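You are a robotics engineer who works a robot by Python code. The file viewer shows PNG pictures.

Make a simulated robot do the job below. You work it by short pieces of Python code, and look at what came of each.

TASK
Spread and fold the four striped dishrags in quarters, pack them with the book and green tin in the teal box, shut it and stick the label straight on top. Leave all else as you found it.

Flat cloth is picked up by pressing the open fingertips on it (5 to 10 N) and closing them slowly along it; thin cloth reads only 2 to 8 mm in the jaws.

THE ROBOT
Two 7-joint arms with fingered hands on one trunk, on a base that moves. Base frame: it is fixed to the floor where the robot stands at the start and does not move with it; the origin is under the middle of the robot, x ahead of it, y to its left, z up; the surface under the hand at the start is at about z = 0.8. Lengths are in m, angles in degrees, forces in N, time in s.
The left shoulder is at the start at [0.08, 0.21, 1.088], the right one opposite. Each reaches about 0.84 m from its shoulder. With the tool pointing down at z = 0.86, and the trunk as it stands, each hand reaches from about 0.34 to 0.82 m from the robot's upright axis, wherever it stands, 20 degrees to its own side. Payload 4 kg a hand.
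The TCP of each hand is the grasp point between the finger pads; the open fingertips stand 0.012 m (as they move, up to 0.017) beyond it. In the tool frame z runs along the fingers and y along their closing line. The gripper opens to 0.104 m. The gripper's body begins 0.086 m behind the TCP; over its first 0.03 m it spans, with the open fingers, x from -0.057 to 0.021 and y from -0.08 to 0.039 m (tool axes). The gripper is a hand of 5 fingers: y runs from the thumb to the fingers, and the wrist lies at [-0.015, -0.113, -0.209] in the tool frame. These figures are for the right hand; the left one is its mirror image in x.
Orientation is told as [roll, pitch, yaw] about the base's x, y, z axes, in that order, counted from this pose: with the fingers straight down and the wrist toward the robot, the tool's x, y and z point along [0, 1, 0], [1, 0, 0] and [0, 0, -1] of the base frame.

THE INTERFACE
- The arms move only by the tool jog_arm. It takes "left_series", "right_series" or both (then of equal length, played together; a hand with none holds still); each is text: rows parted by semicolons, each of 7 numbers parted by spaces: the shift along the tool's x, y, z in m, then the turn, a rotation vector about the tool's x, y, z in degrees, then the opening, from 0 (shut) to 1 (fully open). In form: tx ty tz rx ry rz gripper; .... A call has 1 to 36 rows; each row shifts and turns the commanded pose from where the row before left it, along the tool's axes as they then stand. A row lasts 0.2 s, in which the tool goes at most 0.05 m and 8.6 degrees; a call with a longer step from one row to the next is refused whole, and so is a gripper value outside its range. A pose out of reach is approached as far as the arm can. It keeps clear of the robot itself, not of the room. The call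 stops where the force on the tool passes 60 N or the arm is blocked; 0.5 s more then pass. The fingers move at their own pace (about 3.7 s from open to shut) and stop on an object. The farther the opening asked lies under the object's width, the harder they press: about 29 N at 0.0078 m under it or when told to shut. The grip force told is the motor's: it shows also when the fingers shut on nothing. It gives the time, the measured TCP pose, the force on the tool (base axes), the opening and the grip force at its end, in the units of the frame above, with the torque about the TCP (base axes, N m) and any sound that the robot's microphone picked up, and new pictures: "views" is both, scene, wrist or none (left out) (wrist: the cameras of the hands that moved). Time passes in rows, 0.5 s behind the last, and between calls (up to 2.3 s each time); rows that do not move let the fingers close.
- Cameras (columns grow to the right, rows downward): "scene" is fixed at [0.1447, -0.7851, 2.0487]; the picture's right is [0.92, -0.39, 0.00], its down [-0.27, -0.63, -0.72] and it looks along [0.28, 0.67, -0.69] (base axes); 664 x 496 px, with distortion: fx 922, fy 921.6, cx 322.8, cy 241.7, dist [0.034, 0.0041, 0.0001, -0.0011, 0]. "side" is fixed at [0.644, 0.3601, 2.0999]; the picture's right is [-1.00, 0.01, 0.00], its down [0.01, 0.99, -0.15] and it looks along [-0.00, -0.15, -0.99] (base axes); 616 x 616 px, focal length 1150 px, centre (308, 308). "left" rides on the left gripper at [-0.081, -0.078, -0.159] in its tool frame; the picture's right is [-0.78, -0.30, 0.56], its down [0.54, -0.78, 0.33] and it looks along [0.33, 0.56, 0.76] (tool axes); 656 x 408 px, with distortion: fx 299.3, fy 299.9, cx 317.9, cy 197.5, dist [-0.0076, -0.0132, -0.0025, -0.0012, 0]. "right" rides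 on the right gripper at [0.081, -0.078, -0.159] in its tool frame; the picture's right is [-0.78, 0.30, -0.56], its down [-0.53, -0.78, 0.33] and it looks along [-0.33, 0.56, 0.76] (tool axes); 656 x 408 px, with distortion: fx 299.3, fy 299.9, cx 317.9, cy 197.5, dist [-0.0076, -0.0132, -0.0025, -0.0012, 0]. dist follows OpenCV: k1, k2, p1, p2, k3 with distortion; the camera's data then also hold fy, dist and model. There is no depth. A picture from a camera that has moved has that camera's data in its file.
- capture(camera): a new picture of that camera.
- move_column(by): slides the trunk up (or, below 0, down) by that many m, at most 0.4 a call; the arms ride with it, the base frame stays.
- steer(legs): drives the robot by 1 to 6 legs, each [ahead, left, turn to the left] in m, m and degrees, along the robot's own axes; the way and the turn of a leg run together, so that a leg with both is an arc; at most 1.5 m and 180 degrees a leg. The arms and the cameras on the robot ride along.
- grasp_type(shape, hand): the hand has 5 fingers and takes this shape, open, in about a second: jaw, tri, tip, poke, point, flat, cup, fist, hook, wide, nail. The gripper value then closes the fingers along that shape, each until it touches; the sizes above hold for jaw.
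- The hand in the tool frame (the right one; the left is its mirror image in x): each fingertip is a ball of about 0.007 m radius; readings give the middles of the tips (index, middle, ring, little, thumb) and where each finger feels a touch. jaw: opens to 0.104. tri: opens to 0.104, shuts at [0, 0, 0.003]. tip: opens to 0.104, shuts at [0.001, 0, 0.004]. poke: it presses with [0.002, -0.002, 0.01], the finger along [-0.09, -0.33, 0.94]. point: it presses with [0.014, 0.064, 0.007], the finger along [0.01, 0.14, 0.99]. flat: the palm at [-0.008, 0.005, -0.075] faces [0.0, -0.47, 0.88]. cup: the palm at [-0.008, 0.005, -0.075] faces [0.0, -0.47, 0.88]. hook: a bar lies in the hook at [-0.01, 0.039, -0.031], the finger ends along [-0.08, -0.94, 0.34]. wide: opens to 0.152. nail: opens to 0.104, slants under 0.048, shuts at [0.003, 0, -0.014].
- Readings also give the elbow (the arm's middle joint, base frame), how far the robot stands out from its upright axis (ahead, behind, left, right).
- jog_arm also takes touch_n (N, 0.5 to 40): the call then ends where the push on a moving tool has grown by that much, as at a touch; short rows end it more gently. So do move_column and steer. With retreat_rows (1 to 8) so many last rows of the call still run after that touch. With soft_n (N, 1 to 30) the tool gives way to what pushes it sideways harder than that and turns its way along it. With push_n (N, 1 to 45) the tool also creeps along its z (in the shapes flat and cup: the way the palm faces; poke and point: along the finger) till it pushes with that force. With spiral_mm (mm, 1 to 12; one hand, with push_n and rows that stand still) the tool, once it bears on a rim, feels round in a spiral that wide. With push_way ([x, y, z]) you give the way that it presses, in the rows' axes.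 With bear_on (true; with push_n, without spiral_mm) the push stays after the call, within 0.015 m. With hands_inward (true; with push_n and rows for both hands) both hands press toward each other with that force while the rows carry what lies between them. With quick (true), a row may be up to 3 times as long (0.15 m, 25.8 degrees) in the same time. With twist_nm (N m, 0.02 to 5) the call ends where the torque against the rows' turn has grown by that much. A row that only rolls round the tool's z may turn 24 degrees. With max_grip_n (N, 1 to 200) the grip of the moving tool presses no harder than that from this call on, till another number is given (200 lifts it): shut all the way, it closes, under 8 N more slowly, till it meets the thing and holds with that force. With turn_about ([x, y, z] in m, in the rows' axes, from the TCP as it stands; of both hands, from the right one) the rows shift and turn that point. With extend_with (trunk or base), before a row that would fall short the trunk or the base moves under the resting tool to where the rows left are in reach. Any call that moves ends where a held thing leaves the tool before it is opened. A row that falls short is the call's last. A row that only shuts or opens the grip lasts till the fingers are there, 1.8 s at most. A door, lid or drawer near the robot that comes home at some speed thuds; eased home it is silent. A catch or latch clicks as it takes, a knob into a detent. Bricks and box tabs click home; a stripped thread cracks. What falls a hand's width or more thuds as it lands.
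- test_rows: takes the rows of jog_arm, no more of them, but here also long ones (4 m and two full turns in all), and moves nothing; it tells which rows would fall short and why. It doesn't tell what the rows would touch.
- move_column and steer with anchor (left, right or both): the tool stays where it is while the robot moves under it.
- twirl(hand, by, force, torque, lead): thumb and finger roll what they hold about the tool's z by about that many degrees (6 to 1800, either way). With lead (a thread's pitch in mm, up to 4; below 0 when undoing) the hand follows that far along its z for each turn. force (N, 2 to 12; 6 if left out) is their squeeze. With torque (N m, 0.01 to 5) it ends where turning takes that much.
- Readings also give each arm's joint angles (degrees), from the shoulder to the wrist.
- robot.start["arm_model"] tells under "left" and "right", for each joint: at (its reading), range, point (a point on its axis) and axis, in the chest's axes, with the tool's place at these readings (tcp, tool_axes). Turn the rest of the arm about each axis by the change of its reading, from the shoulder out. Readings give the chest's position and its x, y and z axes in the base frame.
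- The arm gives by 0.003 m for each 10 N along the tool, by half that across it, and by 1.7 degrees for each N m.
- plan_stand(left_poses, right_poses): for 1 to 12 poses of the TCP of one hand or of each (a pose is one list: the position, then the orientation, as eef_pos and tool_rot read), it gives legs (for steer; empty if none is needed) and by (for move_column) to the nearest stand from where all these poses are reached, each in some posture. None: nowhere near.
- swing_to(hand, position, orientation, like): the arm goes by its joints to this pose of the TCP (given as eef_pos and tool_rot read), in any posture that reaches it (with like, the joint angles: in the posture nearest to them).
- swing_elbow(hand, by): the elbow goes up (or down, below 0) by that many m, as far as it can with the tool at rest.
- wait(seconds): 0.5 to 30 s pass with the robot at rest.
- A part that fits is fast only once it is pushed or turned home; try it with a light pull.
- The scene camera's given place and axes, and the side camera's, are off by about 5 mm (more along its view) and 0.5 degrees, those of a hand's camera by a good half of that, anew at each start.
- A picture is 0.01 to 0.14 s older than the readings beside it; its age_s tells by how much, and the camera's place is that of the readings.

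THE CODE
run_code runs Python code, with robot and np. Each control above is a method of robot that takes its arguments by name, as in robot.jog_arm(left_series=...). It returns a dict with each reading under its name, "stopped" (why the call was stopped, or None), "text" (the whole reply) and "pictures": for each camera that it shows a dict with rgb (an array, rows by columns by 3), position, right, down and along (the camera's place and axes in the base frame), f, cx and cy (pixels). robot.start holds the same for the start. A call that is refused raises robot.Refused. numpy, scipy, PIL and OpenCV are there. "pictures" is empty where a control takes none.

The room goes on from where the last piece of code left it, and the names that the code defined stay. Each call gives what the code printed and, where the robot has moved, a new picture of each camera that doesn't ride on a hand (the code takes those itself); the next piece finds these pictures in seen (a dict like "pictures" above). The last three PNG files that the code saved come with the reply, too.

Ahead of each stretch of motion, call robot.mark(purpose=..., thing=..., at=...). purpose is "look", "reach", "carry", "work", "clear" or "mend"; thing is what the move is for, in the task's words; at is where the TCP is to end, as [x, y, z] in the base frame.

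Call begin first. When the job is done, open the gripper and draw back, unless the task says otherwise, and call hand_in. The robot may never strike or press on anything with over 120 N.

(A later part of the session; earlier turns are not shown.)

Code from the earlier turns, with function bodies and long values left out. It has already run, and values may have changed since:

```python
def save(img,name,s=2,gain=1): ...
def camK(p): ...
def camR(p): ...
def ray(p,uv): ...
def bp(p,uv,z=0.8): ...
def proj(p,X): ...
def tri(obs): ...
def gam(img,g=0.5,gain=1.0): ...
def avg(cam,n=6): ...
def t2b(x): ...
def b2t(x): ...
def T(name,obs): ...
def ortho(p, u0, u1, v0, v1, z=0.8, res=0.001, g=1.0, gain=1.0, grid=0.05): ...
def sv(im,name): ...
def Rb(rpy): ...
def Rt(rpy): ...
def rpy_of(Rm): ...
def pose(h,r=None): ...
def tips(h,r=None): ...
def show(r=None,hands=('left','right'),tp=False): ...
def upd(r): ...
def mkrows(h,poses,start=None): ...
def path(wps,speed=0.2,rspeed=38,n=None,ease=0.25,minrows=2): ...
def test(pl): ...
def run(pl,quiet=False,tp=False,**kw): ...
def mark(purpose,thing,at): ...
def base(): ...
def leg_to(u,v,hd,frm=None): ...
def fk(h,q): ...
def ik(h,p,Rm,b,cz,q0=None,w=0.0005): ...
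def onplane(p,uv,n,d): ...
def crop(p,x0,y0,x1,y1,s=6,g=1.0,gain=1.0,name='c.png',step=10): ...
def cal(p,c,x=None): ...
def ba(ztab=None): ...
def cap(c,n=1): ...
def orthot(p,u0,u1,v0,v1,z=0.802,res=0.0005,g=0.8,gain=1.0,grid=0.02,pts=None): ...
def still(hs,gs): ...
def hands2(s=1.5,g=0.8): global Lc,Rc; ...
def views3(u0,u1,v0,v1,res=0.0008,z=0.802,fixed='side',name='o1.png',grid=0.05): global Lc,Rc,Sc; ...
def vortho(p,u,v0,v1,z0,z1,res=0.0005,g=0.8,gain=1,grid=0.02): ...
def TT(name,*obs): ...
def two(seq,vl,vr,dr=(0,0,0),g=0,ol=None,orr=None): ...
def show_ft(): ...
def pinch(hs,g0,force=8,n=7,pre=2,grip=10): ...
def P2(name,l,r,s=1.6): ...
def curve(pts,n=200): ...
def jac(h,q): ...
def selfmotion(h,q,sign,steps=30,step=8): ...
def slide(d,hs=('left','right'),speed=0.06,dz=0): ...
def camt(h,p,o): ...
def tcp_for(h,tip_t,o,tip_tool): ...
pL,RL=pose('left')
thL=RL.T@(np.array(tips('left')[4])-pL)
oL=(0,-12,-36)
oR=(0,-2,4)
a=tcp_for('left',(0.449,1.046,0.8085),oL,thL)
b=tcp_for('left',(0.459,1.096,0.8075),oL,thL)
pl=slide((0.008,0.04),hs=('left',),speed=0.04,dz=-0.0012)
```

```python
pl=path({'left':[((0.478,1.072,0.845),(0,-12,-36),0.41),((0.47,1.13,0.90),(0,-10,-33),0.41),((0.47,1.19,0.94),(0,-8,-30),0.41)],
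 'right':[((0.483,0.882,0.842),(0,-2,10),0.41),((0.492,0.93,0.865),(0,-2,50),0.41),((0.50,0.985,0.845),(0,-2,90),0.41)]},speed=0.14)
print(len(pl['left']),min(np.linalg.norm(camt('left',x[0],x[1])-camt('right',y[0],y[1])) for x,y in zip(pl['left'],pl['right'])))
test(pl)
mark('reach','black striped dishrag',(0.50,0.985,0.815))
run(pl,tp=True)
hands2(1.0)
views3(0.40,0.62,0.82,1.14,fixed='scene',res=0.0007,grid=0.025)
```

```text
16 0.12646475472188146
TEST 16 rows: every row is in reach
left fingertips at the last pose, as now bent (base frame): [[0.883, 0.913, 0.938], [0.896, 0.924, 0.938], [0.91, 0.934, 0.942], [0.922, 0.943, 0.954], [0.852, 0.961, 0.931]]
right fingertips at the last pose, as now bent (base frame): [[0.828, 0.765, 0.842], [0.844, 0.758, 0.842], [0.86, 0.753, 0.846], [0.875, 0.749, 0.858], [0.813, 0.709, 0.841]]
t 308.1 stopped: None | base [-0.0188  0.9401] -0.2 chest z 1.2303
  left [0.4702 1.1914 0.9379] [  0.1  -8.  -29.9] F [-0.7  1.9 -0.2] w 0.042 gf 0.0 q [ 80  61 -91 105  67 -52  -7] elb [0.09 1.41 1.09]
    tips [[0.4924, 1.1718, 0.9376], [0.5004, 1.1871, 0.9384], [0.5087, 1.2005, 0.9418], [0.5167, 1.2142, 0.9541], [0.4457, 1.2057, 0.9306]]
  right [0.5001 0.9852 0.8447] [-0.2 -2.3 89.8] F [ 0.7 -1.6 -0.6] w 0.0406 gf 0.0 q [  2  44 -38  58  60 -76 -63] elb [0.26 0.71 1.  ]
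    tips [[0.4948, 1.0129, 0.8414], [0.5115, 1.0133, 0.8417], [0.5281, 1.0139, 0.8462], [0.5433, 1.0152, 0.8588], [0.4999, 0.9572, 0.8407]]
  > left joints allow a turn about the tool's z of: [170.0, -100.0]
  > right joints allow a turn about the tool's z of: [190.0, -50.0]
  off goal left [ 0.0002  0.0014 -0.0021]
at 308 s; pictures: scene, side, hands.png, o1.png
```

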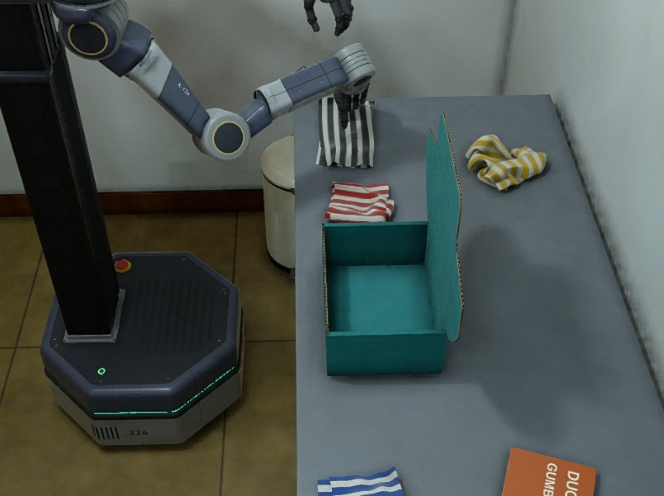

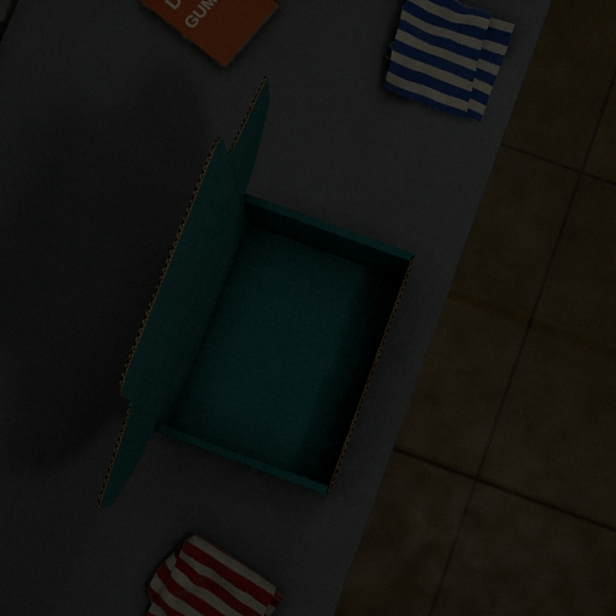

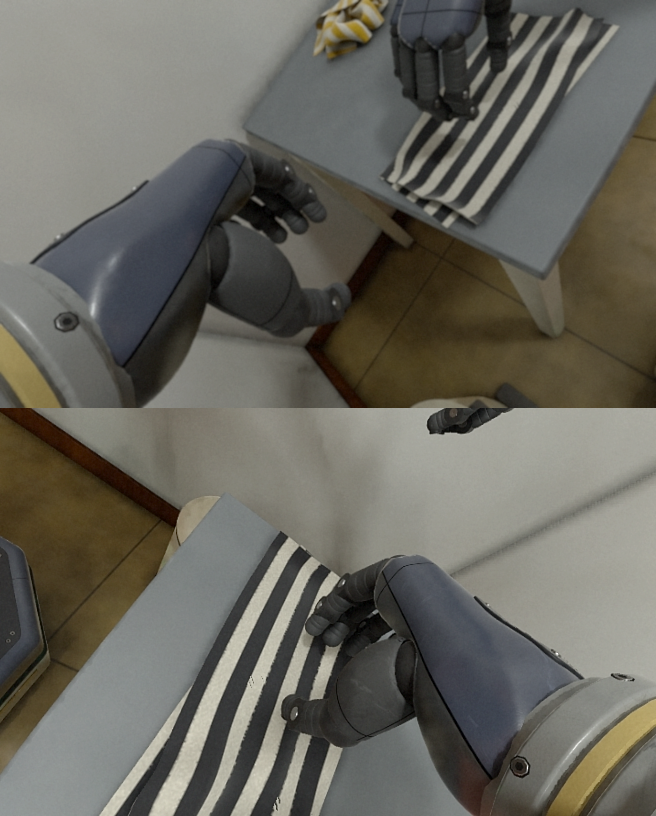

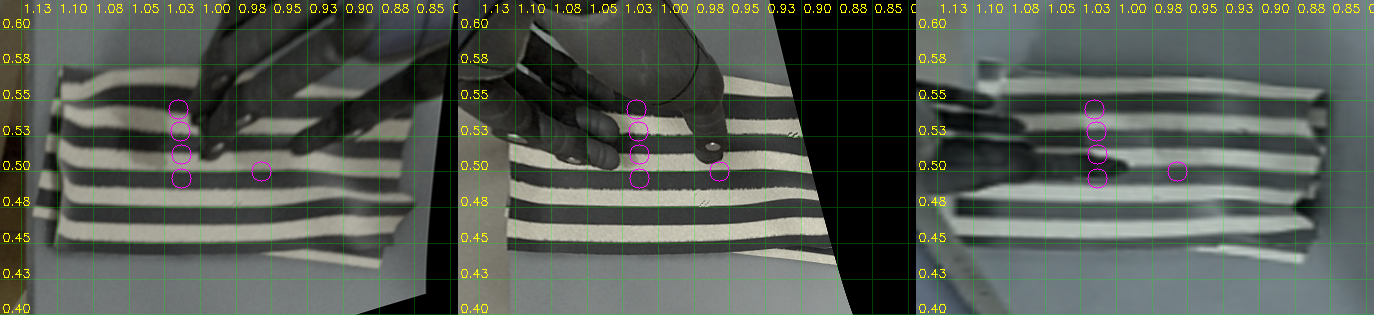

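```python
pl=path({'right':[((0.504,0.984,0.828),(0,-2,87),0.41),((0.504,0.984,0.815),(0,-2,87),0.41)]},speed=0.05)
run(pl,tp=True)
mark('work','black striped dishrag',(0.504,0.984,0.95))
pinch(('right',),0.41,force=8,n=7,grip=10)
hands2(1.0)
```

```text
t 309.4 stopped: None | base [-0.0188  0.9401] -0.2 chest z 1.2303
  right [0.5043 0.984  0.8148] [ 0.1 -1.9 87.2] F [0.7 0.3 0.8] w 0.0406 gf 0.0 q [  2  43 -38  55  59 -72 -64] elb [0.25 0.71 1.  ]
    tips [[0.5003, 1.012, 0.8113], [0.517, 1.0115, 0.8115], [0.5336, 1.0115, 0.8159], [0.5489, 1.0121, 0.8284], [0.5028, 0.9561, 0.811]]
  > right joints allow a turn about the tool's z of: [180.0, -40.0]
t 312.9 stopped: None | base [-0.0188  0.9401] -0.2 chest z 1.2304
  right [0.5046 0.9866 0.8113] [-0.1 -2.3 87.3] F [-1.8 -0.1  9.3] w 0.0137 gf 10.2 q [  1  43 -38  54  60 -71 -65] elb [0.25 0.71 1.  ]
    tips [[0.5005, 0.9971, 0.8094], [0.5165, 0.9991, 0.8092], [0.5334, 0.9938, 0.812], [0.5487, 0.9942, 0.8237], [0.5031, 0.9814, 0.8111]]
  > left_mean force: [-0.19, 2.29, -0.08]
  > right_mean force: [-0.91, -0.22, 6.67]
  > right joints allow a turn about the tool's z of: [170.0, -40.0]
at 313 s; pictures: scene, side, hands.png
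```

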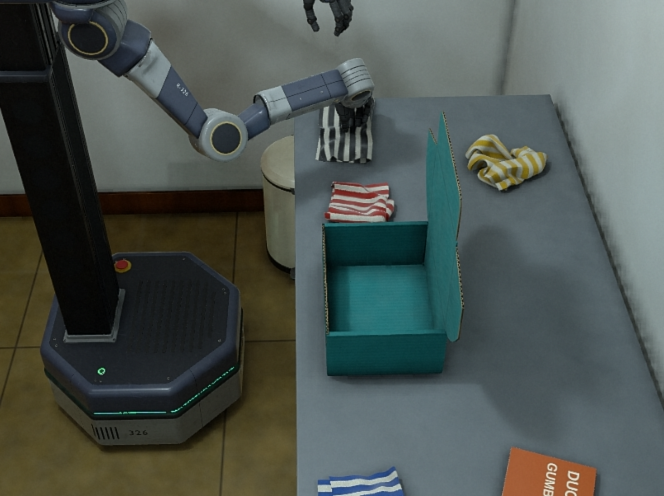

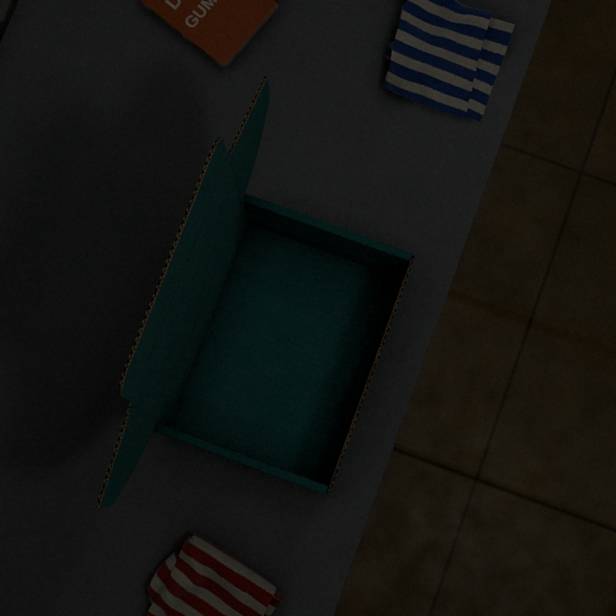

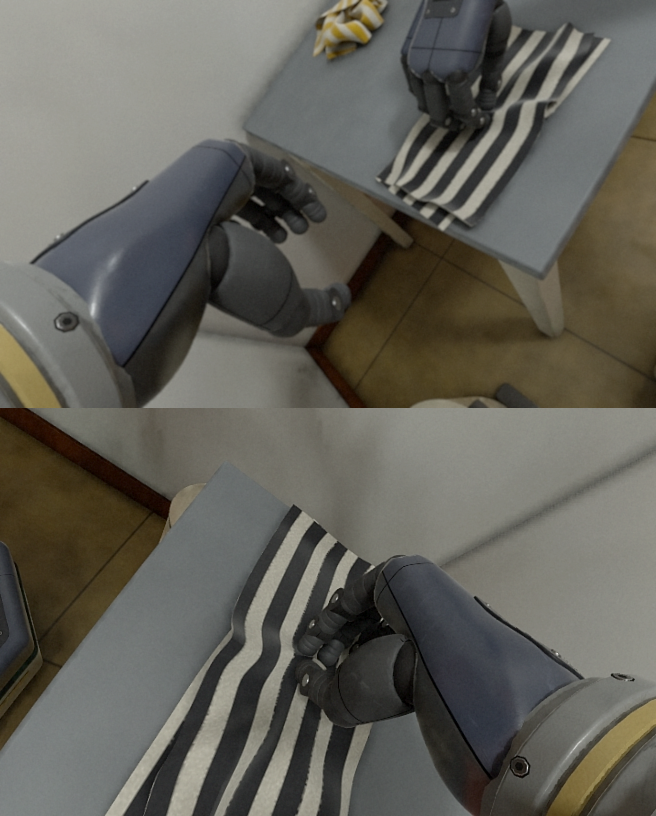

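```python
pl=path({'right':[((0.505,0.986,0.87),(0,-2,87),0),((0.52,0.975,0.955),(0,-2,80),0)]},speed=0.10)
run(pl,tp=True)
hands2(1.0)
Sc=cap('scene',3); Sd=cap('side',3)
sv(np.hstack([orthot(Sc,0.40,1.0,0.55,1.14,0.802,0.001,g=0.8,grid=0.05),orthot(Sd,0.40,1.0,0.55,1.14,0.802,0.001,g=0.6,gain=2.5,grid=0.05)]),'o1.png')
```

```text
t 316.1 stopped: None | base [-0.0188  0.9401] -0.2 chest z 1.2303
  right [0.5196 0.9733 0.9509] [-0.1 -1.3 79.7] F [ 0.1  0.5 -1. ] w 0.0053 gf 9.9 q [  4  51 -35  69  56 -85 -44] elb [0.28 0.7  1.03]
    tips [[0.5152, 0.9826, 0.9484], [0.5318, 0.9781, 0.9481], [0.5476, 0.9717, 0.9512], [0.562, 0.9717, 0.9631], [0.5188, 0.9682, 0.9505]]
  > right joints allow a turn about the tool's z of: [190.0, -70.0]
  off goal right [-0.0004 -0.0017 -0.0041]
at 316 s; pictures: scene, side, hands.png, o1.png
```

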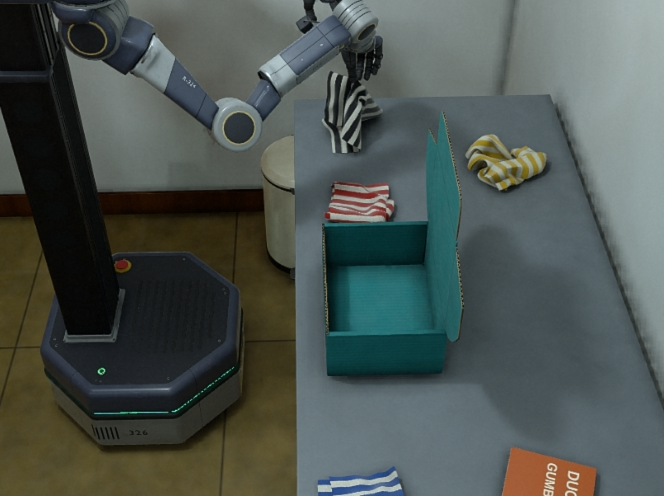

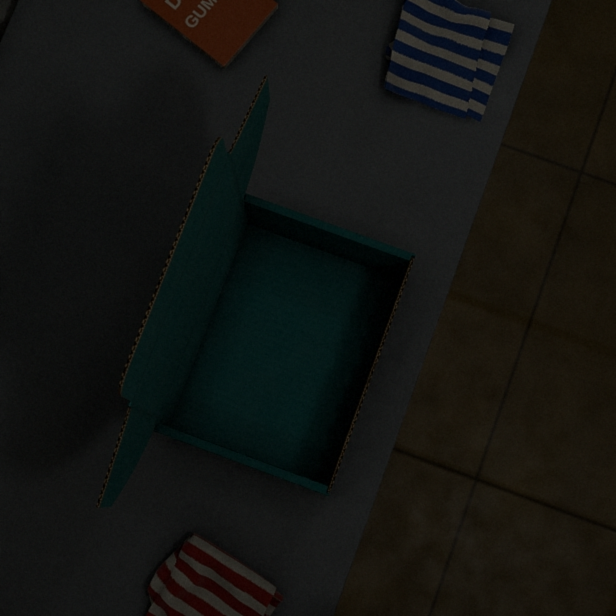

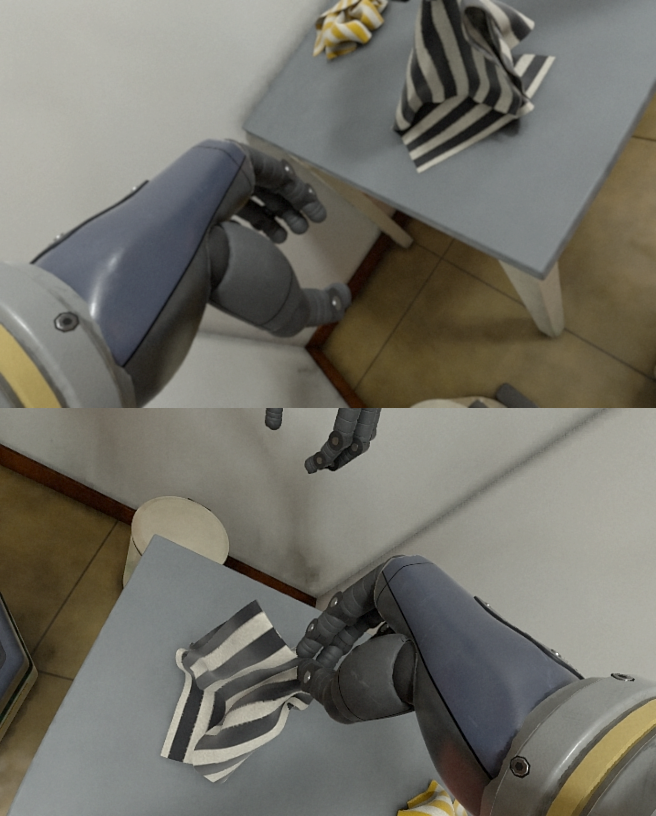

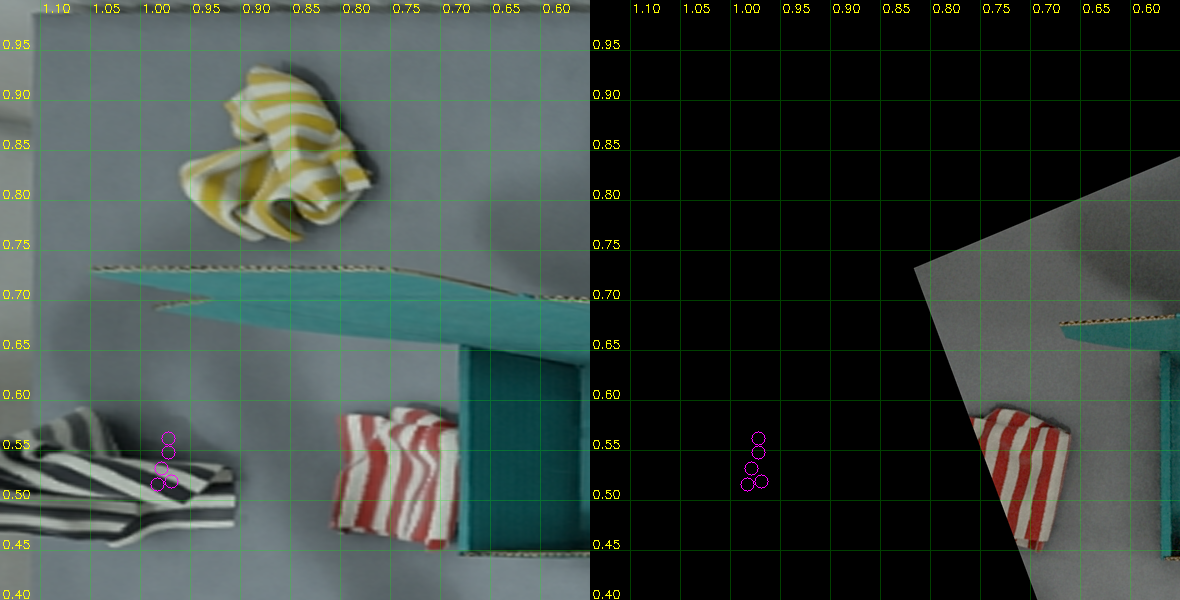

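```python
Lc=cap('left',3); Rc=cap('right',3)
crop(Lc,370,0,590,190,s=4.5,name='c1.png')
crop(Rc,140,170,340,390,s=4.5,name='c3.png')
crop(Sc,300,40,410,170,s=7,name='c2.png')
```

```text
at 316 s; pictures: c1.png, c3.png, c2.png
```

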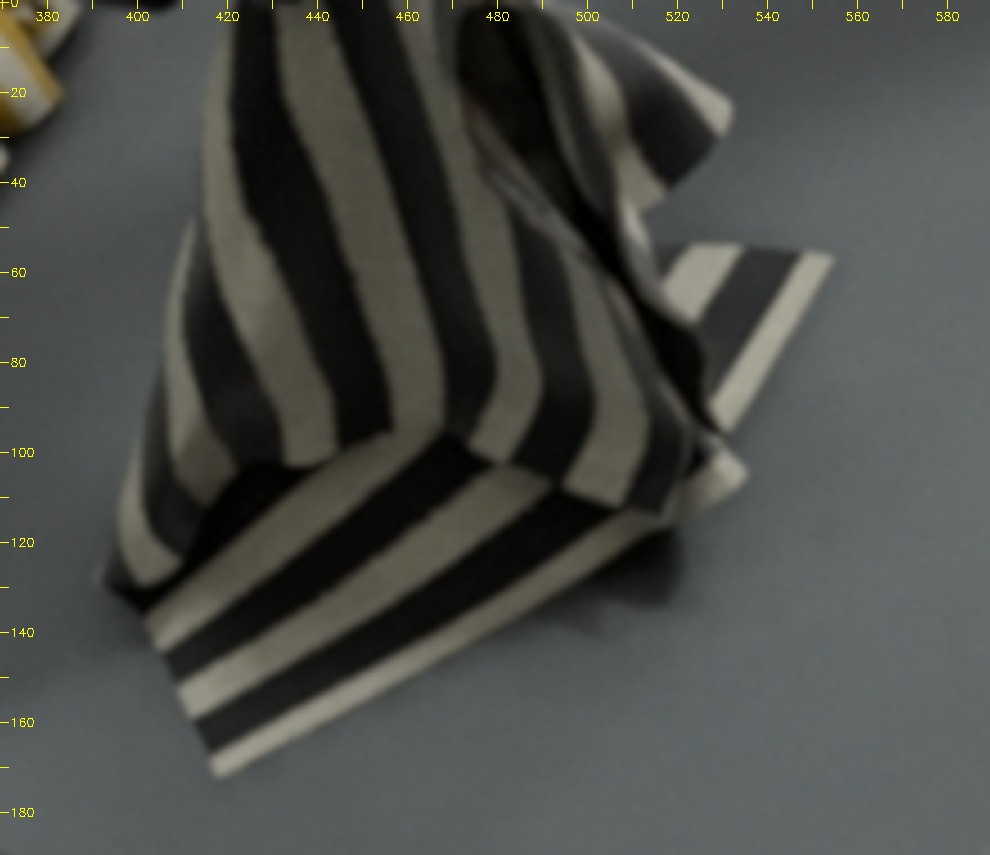

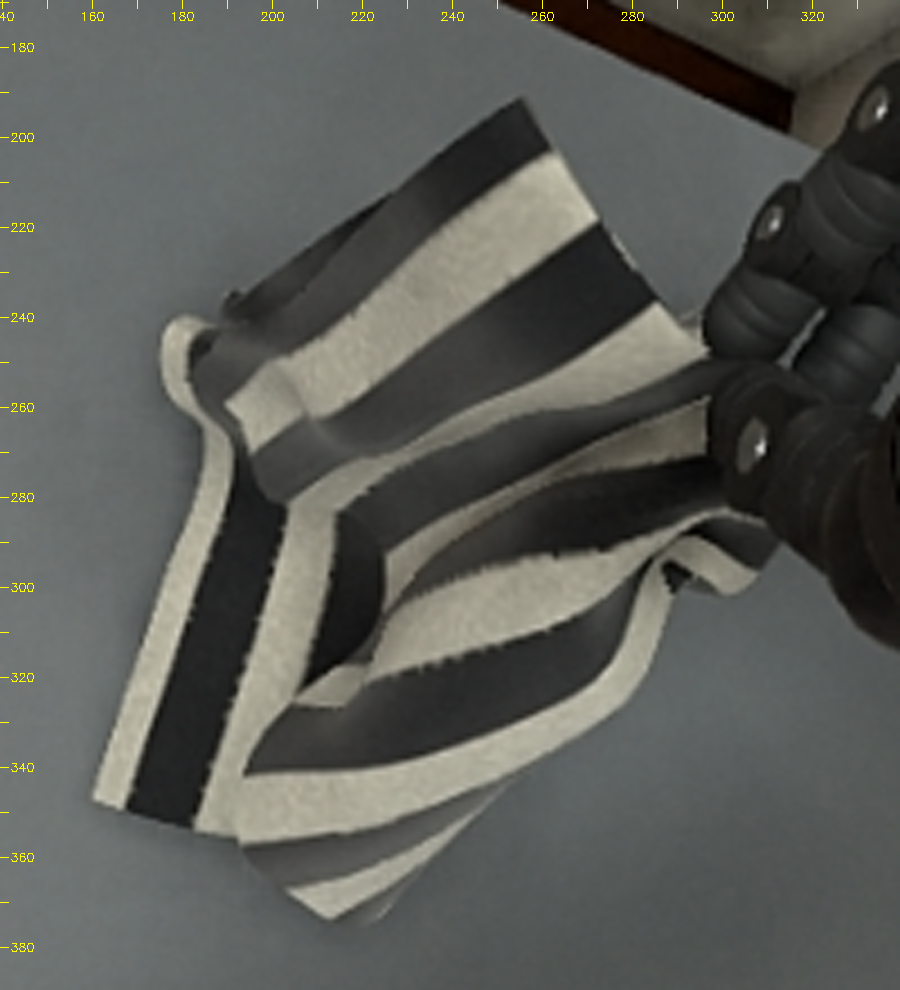

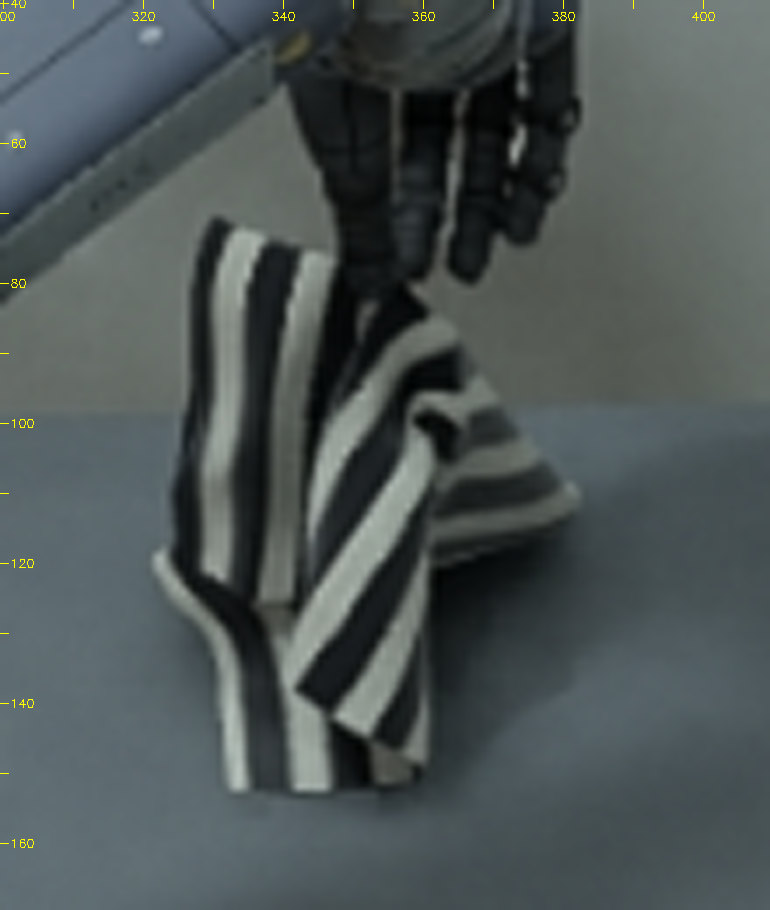

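```python
pl=path({'right':[((0.575,0.977,0.935),(0,-2,85),0),((0.625,0.982,0.885),(0,-2,87),0),((0.645,0.985,0.845),(0,-2,87),0)]},speed=0.10)
test(pl)
mark('mend','black striped dishrag',(0.645,0.985,0.845))
run(pl,tp=True)
hands2(1.0)
views3(0.40,0.72,0.84,1.14,fixed='scene',res=0.0007,grid=0.025)
```

```text
TEST 12 rows: right hand would fall short: row 9, 10, 11 (row 9: joint 4 at its end (1 is at the shoulder); short by 0.016 m and 0.0 degrees; no clear posture reaches the last pose from here; it does with the base 0.1 m ahead and 0.0 to the left; it does with the tool turned by [-12.0, -27.0, -1.0] degrees about the base axes; with extend_with the robot looks for a place from which the rows are in reach)
right fingertips at the last pose, as now bent (base frame): [[0.956, 0.694, 0.841], [0.971, 0.686, 0.842], [0.986, 0.676, 0.845], [1.0, 0.672, 0.857], [0.956, 0.68, 0.844]]
t 318.8 stopped: None | base [-0.0188  0.9401] -0.2 chest z 1.2303
  right [0.6229 0.9826 0.8883] [ 0.  -2.2 86.9] F [ 0.1 -0.2 -0.7] w 0.005 gf 9.7 q [-12  76 -27   3  67 -70 -85] elb [0.34 0.78 1.14]
    tips [[0.6174, 0.9913, 0.8859], [0.6344, 0.9889, 0.8856], [0.6509, 0.9845, 0.8886], [0.6652, 0.9861, 0.9005], [0.6227, 0.9774, 0.8878]]
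  > right hand out of reach, approached as far as the arm can: row 9 (row 9: joint 4 at its end (1 is at the shoulder); short by 0.016 m and 0.0 degrees)
  > right joints allow a turn about the tool's z of: [140.0, 0.0]
  off goal right [-0.0221 -0.0024  0.0433]
at 319 s; pictures: scene, side, hands.png, o1.png
```

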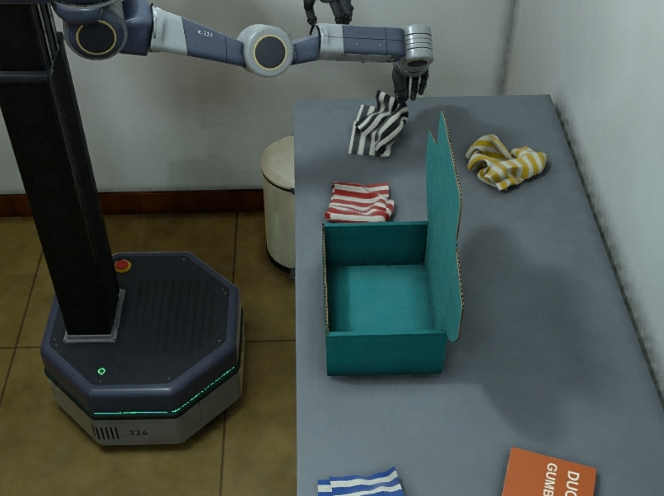

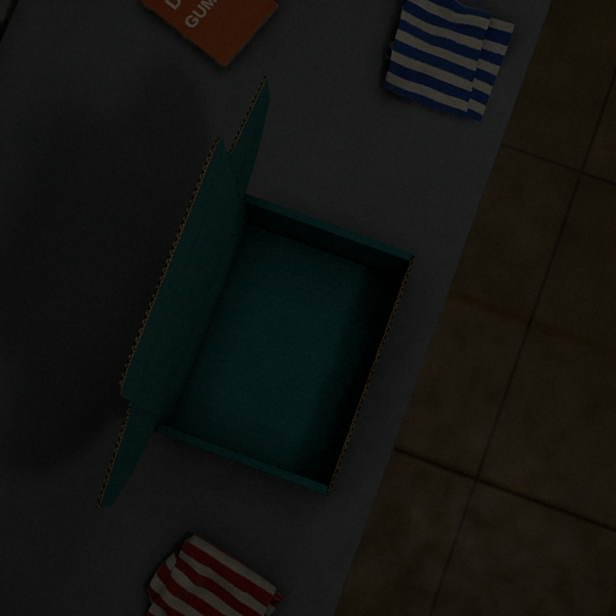

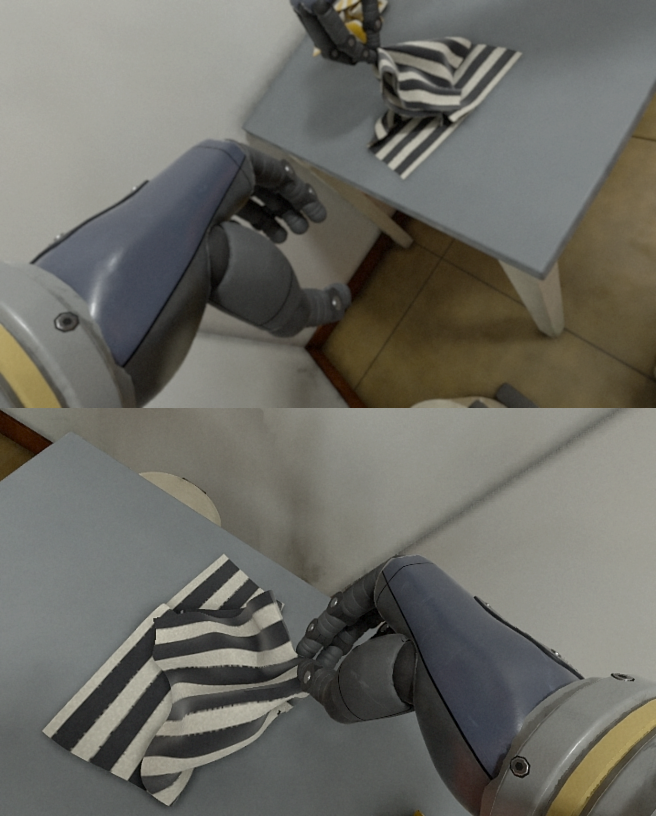

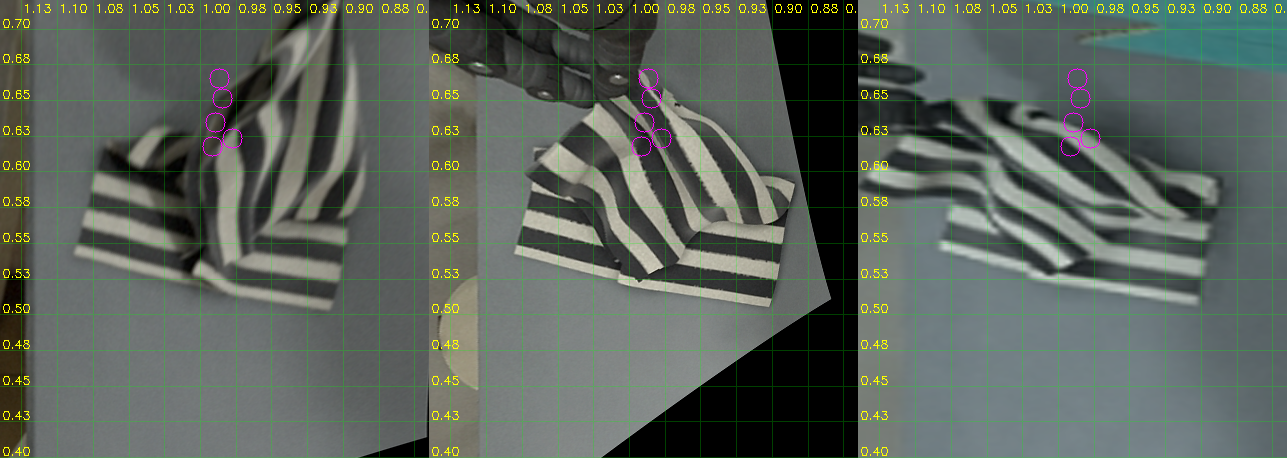

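```python
pl=path({'right':[((0.635,0.982,0.885),(0,-4,68),0),((0.665,0.985,0.86),(0,-8,45),0),((0.68,0.985,0.835),(0,-10,30),0)]},speed=0.10)
r=robot.test_rows(**{h+'_series':mkrows(h,pl[h]) for h in pl}); print(r['text'][:300])
def ok(pl):
    r=robot.test_rows(**{h+'_series':mkrows(h,pl[h]) for h in pl})
    good='every row is in reach' in r['text']
    if not good: print(r['text'])
    return good
def go(pl,**kw):
    assert ok(pl),'out of reach'
    return run(pl,**kw)
go(pl,tp=True)
hands2(1.0)
views3(0.45,0.75,0.84,1.14,fixed='scene',res=0.0007,grid=0.025)
```

```text
every row is in reach
right fingertips at the last pose, as now bent (base frame): [[0.997, 0.678, 0.833], [0.998, 0.661, 0.834], [0.997, 0.644, 0.837], [1.0, 0.629, 0.849], [0.985, 0.67, 0.834]]
t 321.6 stopped: None | base [-0.0188  0.9401] -0.2 chest z 1.2303
  right [0.6783 0.985  0.8346] [ -0.2 -10.2  30.1] F [-0.9 -0.5  0.6] w 0.005 gf 10.4 q [ -8  54 -36  34  32 -36  -5] elb [0.29 0.75 1.04]
    tips [[0.6828, 0.9945, 0.8334], [0.6902, 0.979, 0.8329], [0.6951, 0.9626, 0.8355], [0.7028, 0.9507, 0.8477], [0.674, 0.9824, 0.8334]]
  > right joints allow a turn about the tool's z of: [60.0, -30.0]
at 322 s; pictures: scene, side, hands.png, o1.png
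```

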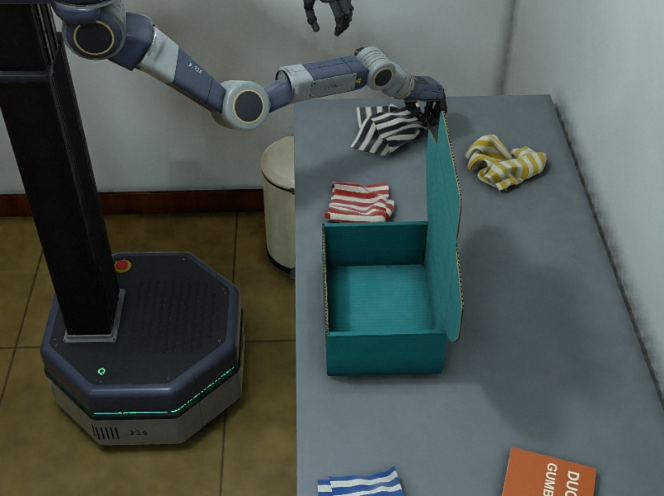

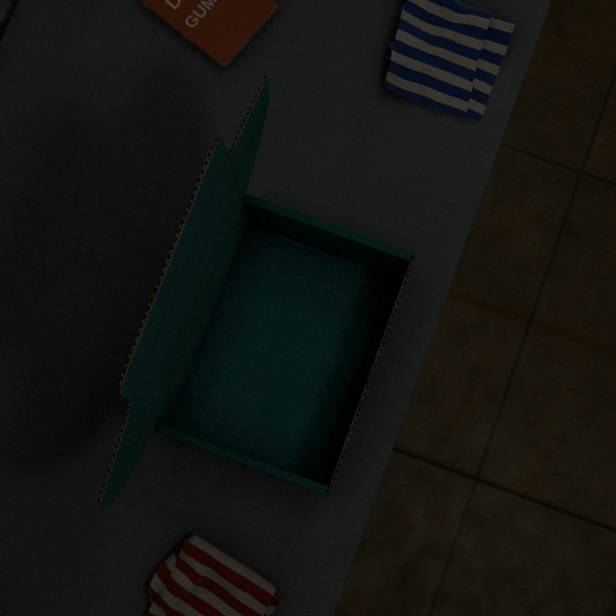

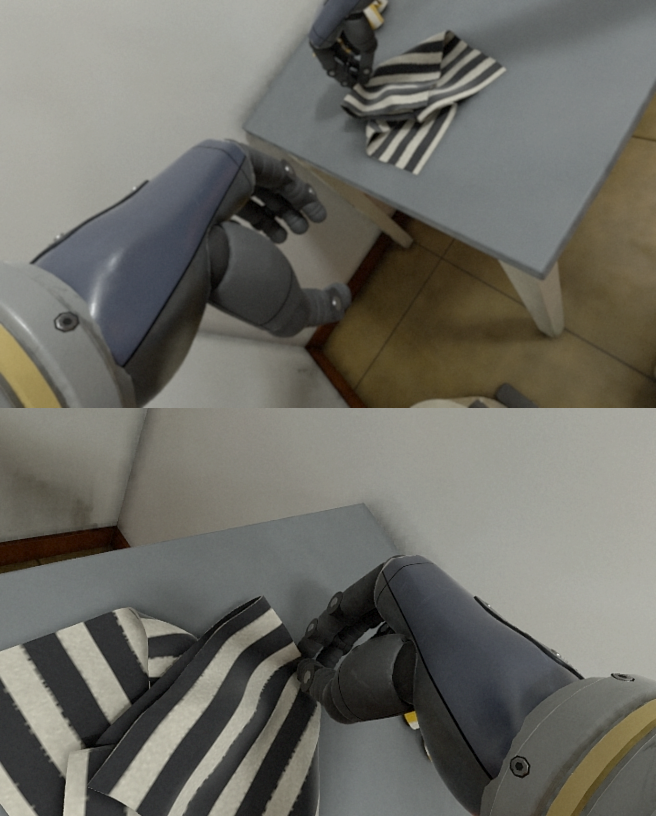

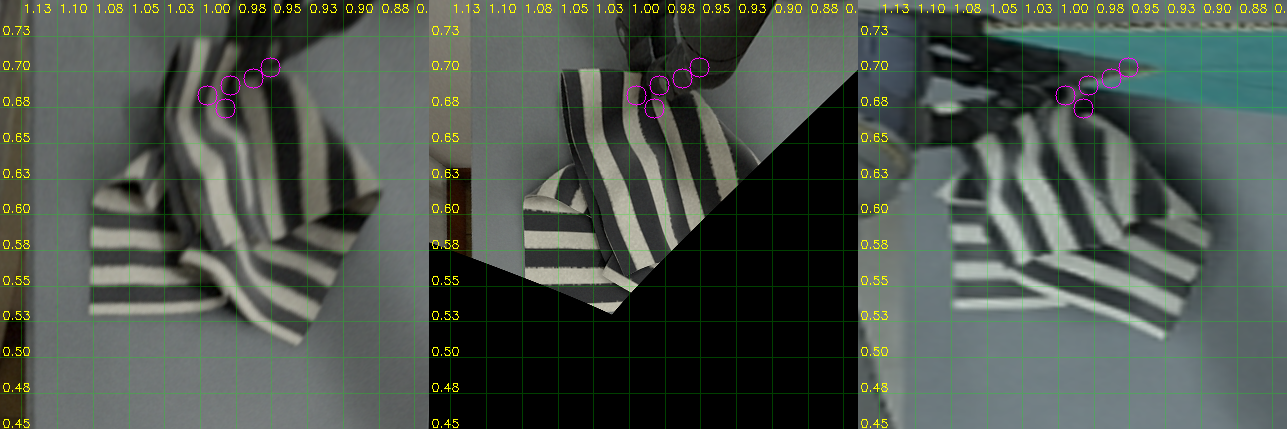

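```python
pl=path({'right':[((0.684,0.988,0.836),None,0.15),((0.69,0.992,0.84),None,0.33),((0.68,0.985,0.875),(0,-8,22),0.41),((0.60,0.945,0.885),(0,-4,-8),0.41),((0.546,0.922,0.845),(0,-2,-27),0.41)]},speed=0.08)
print(len(pl['right']),[round(x[2],2) for x in pl['right']])
# slower start so that the fingers are open before the lift
p1=path({'right':[((0.69,0.992,0.839),None,0.33)]},n=4)
go(p1,quiet=True)
pl=path({'right':[((0.68,0.985,0.875),(0,-8,22),0.41),((0.60,0.945,0.885),(0,-4,-8),0.41),((0.546,0.922,0.845),(0,-2,-27),0.41)]},speed=0.14)
go(pl,tp=True)
hands2(1.0)
views3(0.45,0.75,0.84,1.14,fixed='scene',res=0.0007,grid=0.025)
```

```text
18 [0.09, 0.24, 0.34, 0.37, 0.4, 0.41, 0.41, 0.41, 0.41, 0.41, 0.41, 0.41, 0.41, 0.41, 0.41, 0.41, 0.41, 0.41]
t 326.8 stopped: None | base [-0.0188  0.9401] -0.2 chest z 1.2302
  right [0.545  0.9224 0.846 ] [ -0.1  -1.8 -27. ] F [ 1.  -0.3  0.3] w 0.0412 gf 0.0 q [-10  38 -39  69 -14 -87  71] elb [0.23 0.75 0.98]
    tips [[0.5727, 0.9151, 0.843], [0.5652, 0.9, 0.843], [0.558, 0.884, 0.847], [0.5526, 0.8707, 0.8589], [0.5193, 0.9358, 0.842]]
  > right joints allow a turn about the tool's z of: [70.0, -150.0]
at 327 s; pictures: scene, side, hands.png, o1.png
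```

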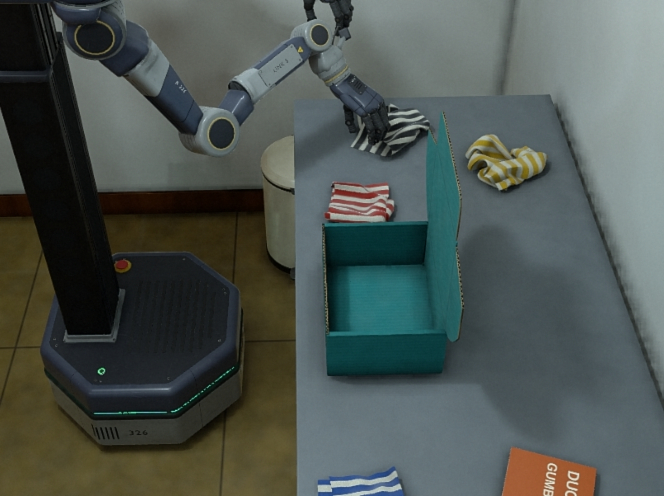

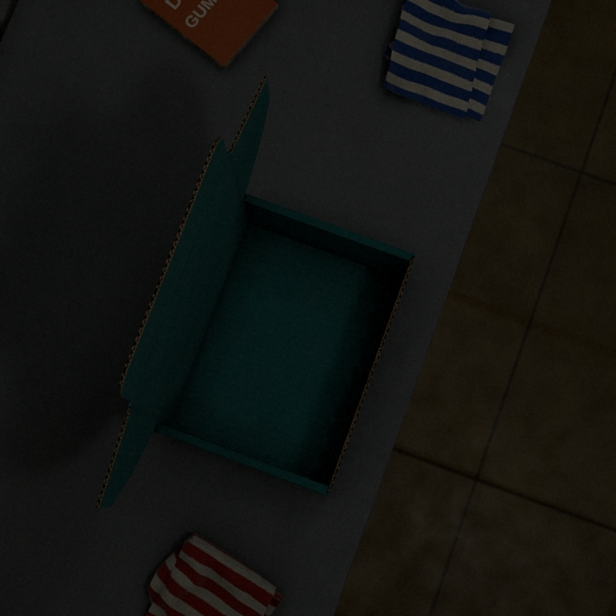

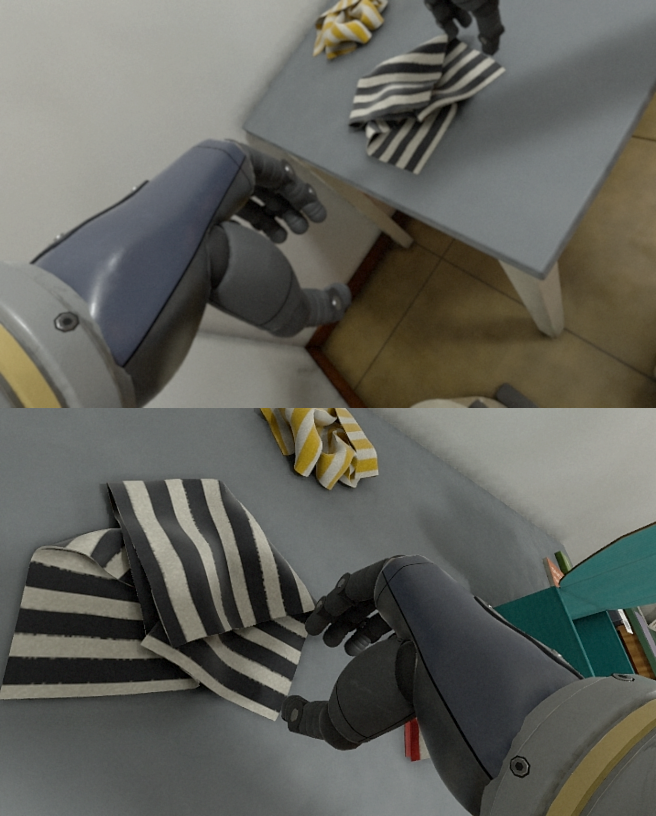

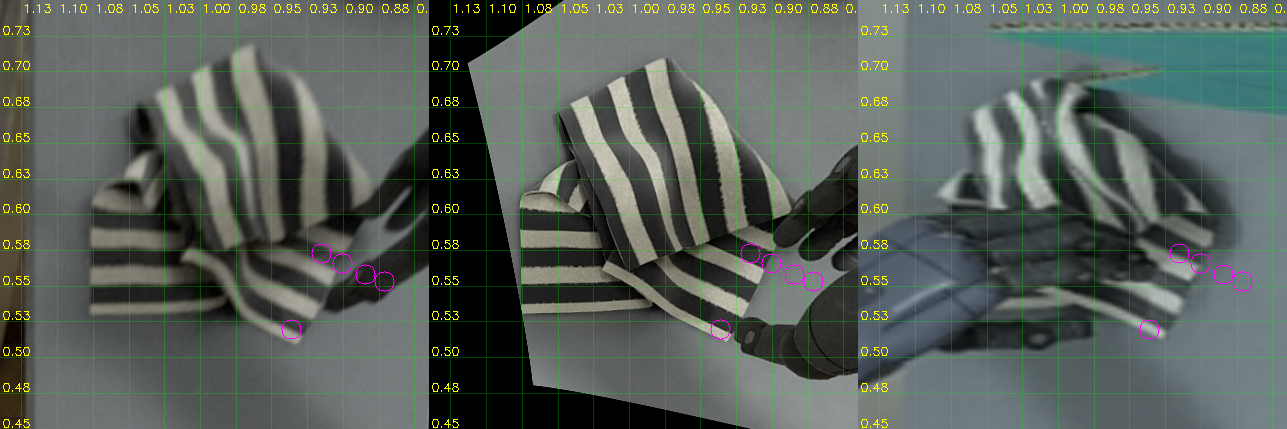

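```python
pl=path({'right':[((0.548,0.921,0.826),(0,-2,-27),0.41),((0.548,0.921,0.814),(0,-2,-27),0.41)]},speed=0.05)
go(pl,quiet=True)
pinch(('right',),0.41,force=7,n=7,grip=10)
pl=path({'right':[((0.548,0.912,0.826),(0,-2,-20),0),((0.552,0.885,0.835),(0,-2,-2),0),((0.556,0.865,0.835),(0,-2,10),0)],
 'left':[((0.485,1.18,0.93),(0,-7,-27),0.41),((0.53,1.125,0.885),(0,-4,-15),0.41),((0.565,1.066,0.845),(0,-2,-3),0.41)]},speed=0.10)
print(len(pl['left']),min(np.linalg.norm(camt('left',x[0],x[1])-camt('right',y[0],y[1])) for x,y in zip(pl['left'],pl['right'])))
go(pl,tp=True)
hands2(1.0)
views3(0.45,0.75,0.82,1.14,fixed='scene',res=0.0007,grid=0.025)
```

```text
t 331.5 stopped: None | base [-0.0187  0.94  ] -0.2 chest z 1.2302
  right [0.5508 0.9208 0.8109] [  0.1  -2.3 -27.1] F [-0.2 -2.3  7.8] w 0.0115 gf 10.3 q [-10  37 -40  63 -14 -81  74] elb [0.23 0.74 0.98]
    tips [[0.5619, 0.922, 0.808], [0.5558, 0.9064, 0.8075], [0.546, 0.8925, 0.8114], [0.5415, 0.8787, 0.8226], [0.5478, 0.9241, 0.8113]]
  > left_mean force: [-1.26, 2.23, -0.1]
  > right_mean force: [-0.96, -0.74, 5.96]
  > right joints allow a turn about the tool's z of: [60.0, -140.0]
13 0.06259646846744928
t 333.0 stopped: stopped in row 6 (right hand): the held thing left the tool; the commanded pose is now the measured one | base [-0.0188  0.9401] -0.2 chest z 1.2302
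  right [0.5479 0.8964 0.8282] [-0.2 -1.7 -9. ] F [ 0.4  0.1 -1.1] w 0.0 gf 5.2 q [  2  31 -42  76  -8 -74  50] elb [0.2  0.71 0.97]
    tips [[0.5554, 0.9007, 0.8235], [0.5504, 0.8849, 0.8244], [0.5443, 0.8698, 0.8274], [0.5429, 0.8535, 0.8398], [0.542, 0.8968, 0.8249]]
  left [0.512  1.1513 0.9057] [  0.2  -5.3 -20.2] F [-1.9  1.9  1.2] w 0.042 gf 0.1 q [ 65  56 -89  99  46 -54  15] elb [0.15 1.38 1.06]
    tips [[0.5372, 1.1358, 0.904], [0.5425, 1.1523, 0.9049], [0.5486, 1.1668, 0.9083], [0.5548, 1.1814, 0.9206], [0.4852, 1.1614, 0.8997]]
  > left joints allow a turn about the tool's z of: [170.0, -150.0]
  > right joints allow a turn about the tool's z of: [90.0, -130.0]
  > stopped in row 6 (right hand): the held thing left the tool; the commanded pose is now the measured one
  off goal right [-0.0081  0.0314 -0.0068]
  off goal left [-0.053   0.0853  0.0607]
at 333 s; pictures: scene, side, hands.png, o1.png
```

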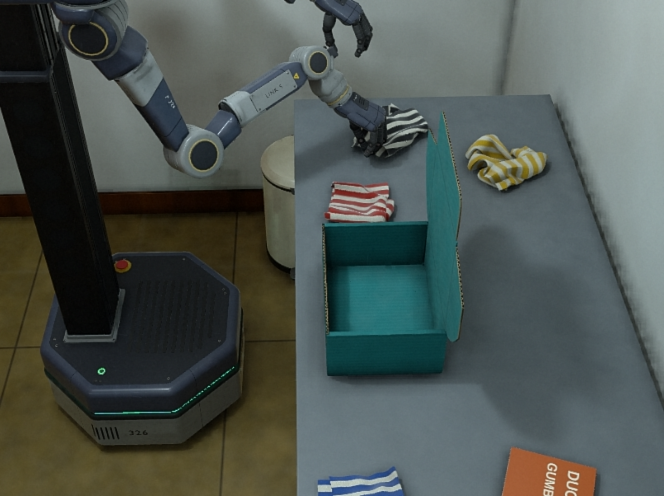

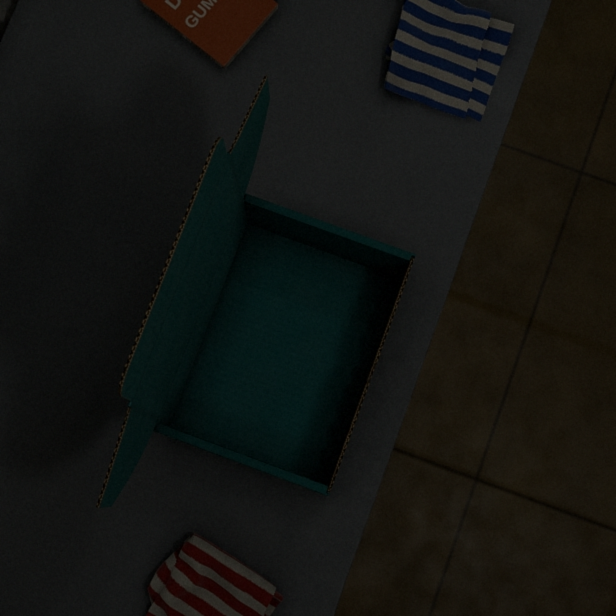

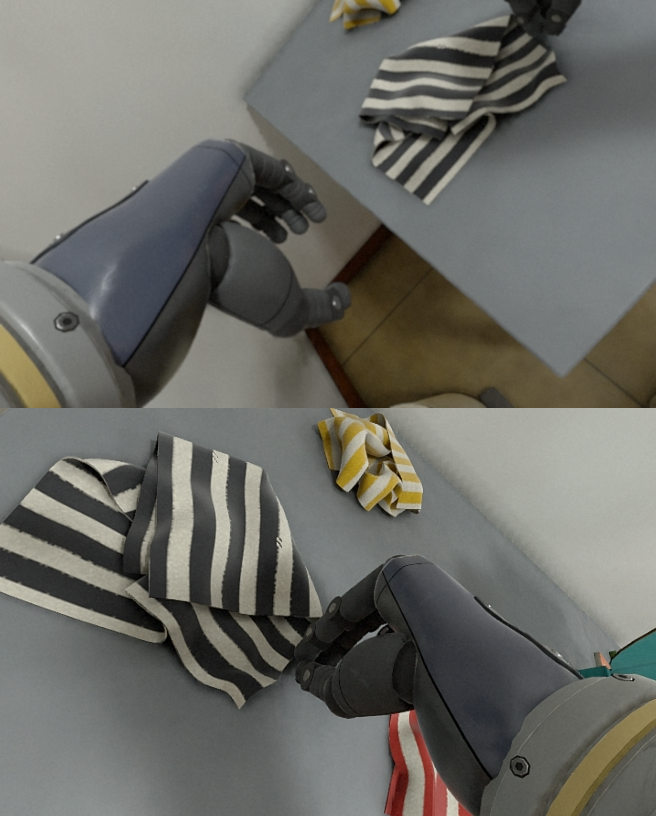

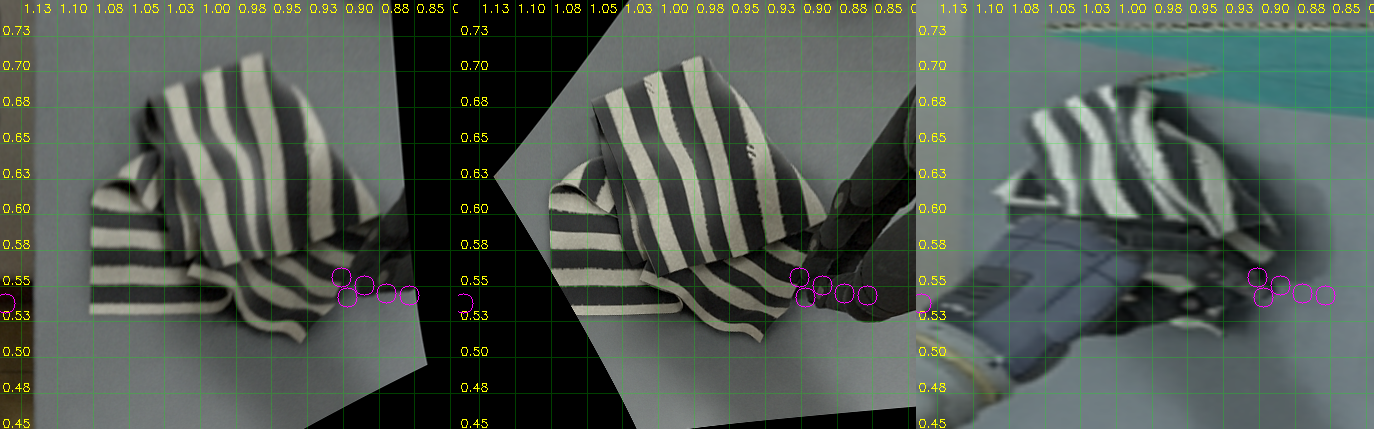

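```python
Lc=cap('left',3); Rc=cap('right',3)
crop(Lc,440,10,600,150,s=5,name='c1.png')
crop(Rc,120,160,340,320,s=5,name='c3.png')
```

```text
at 333 s; pictures: c1.png, c3.png
```

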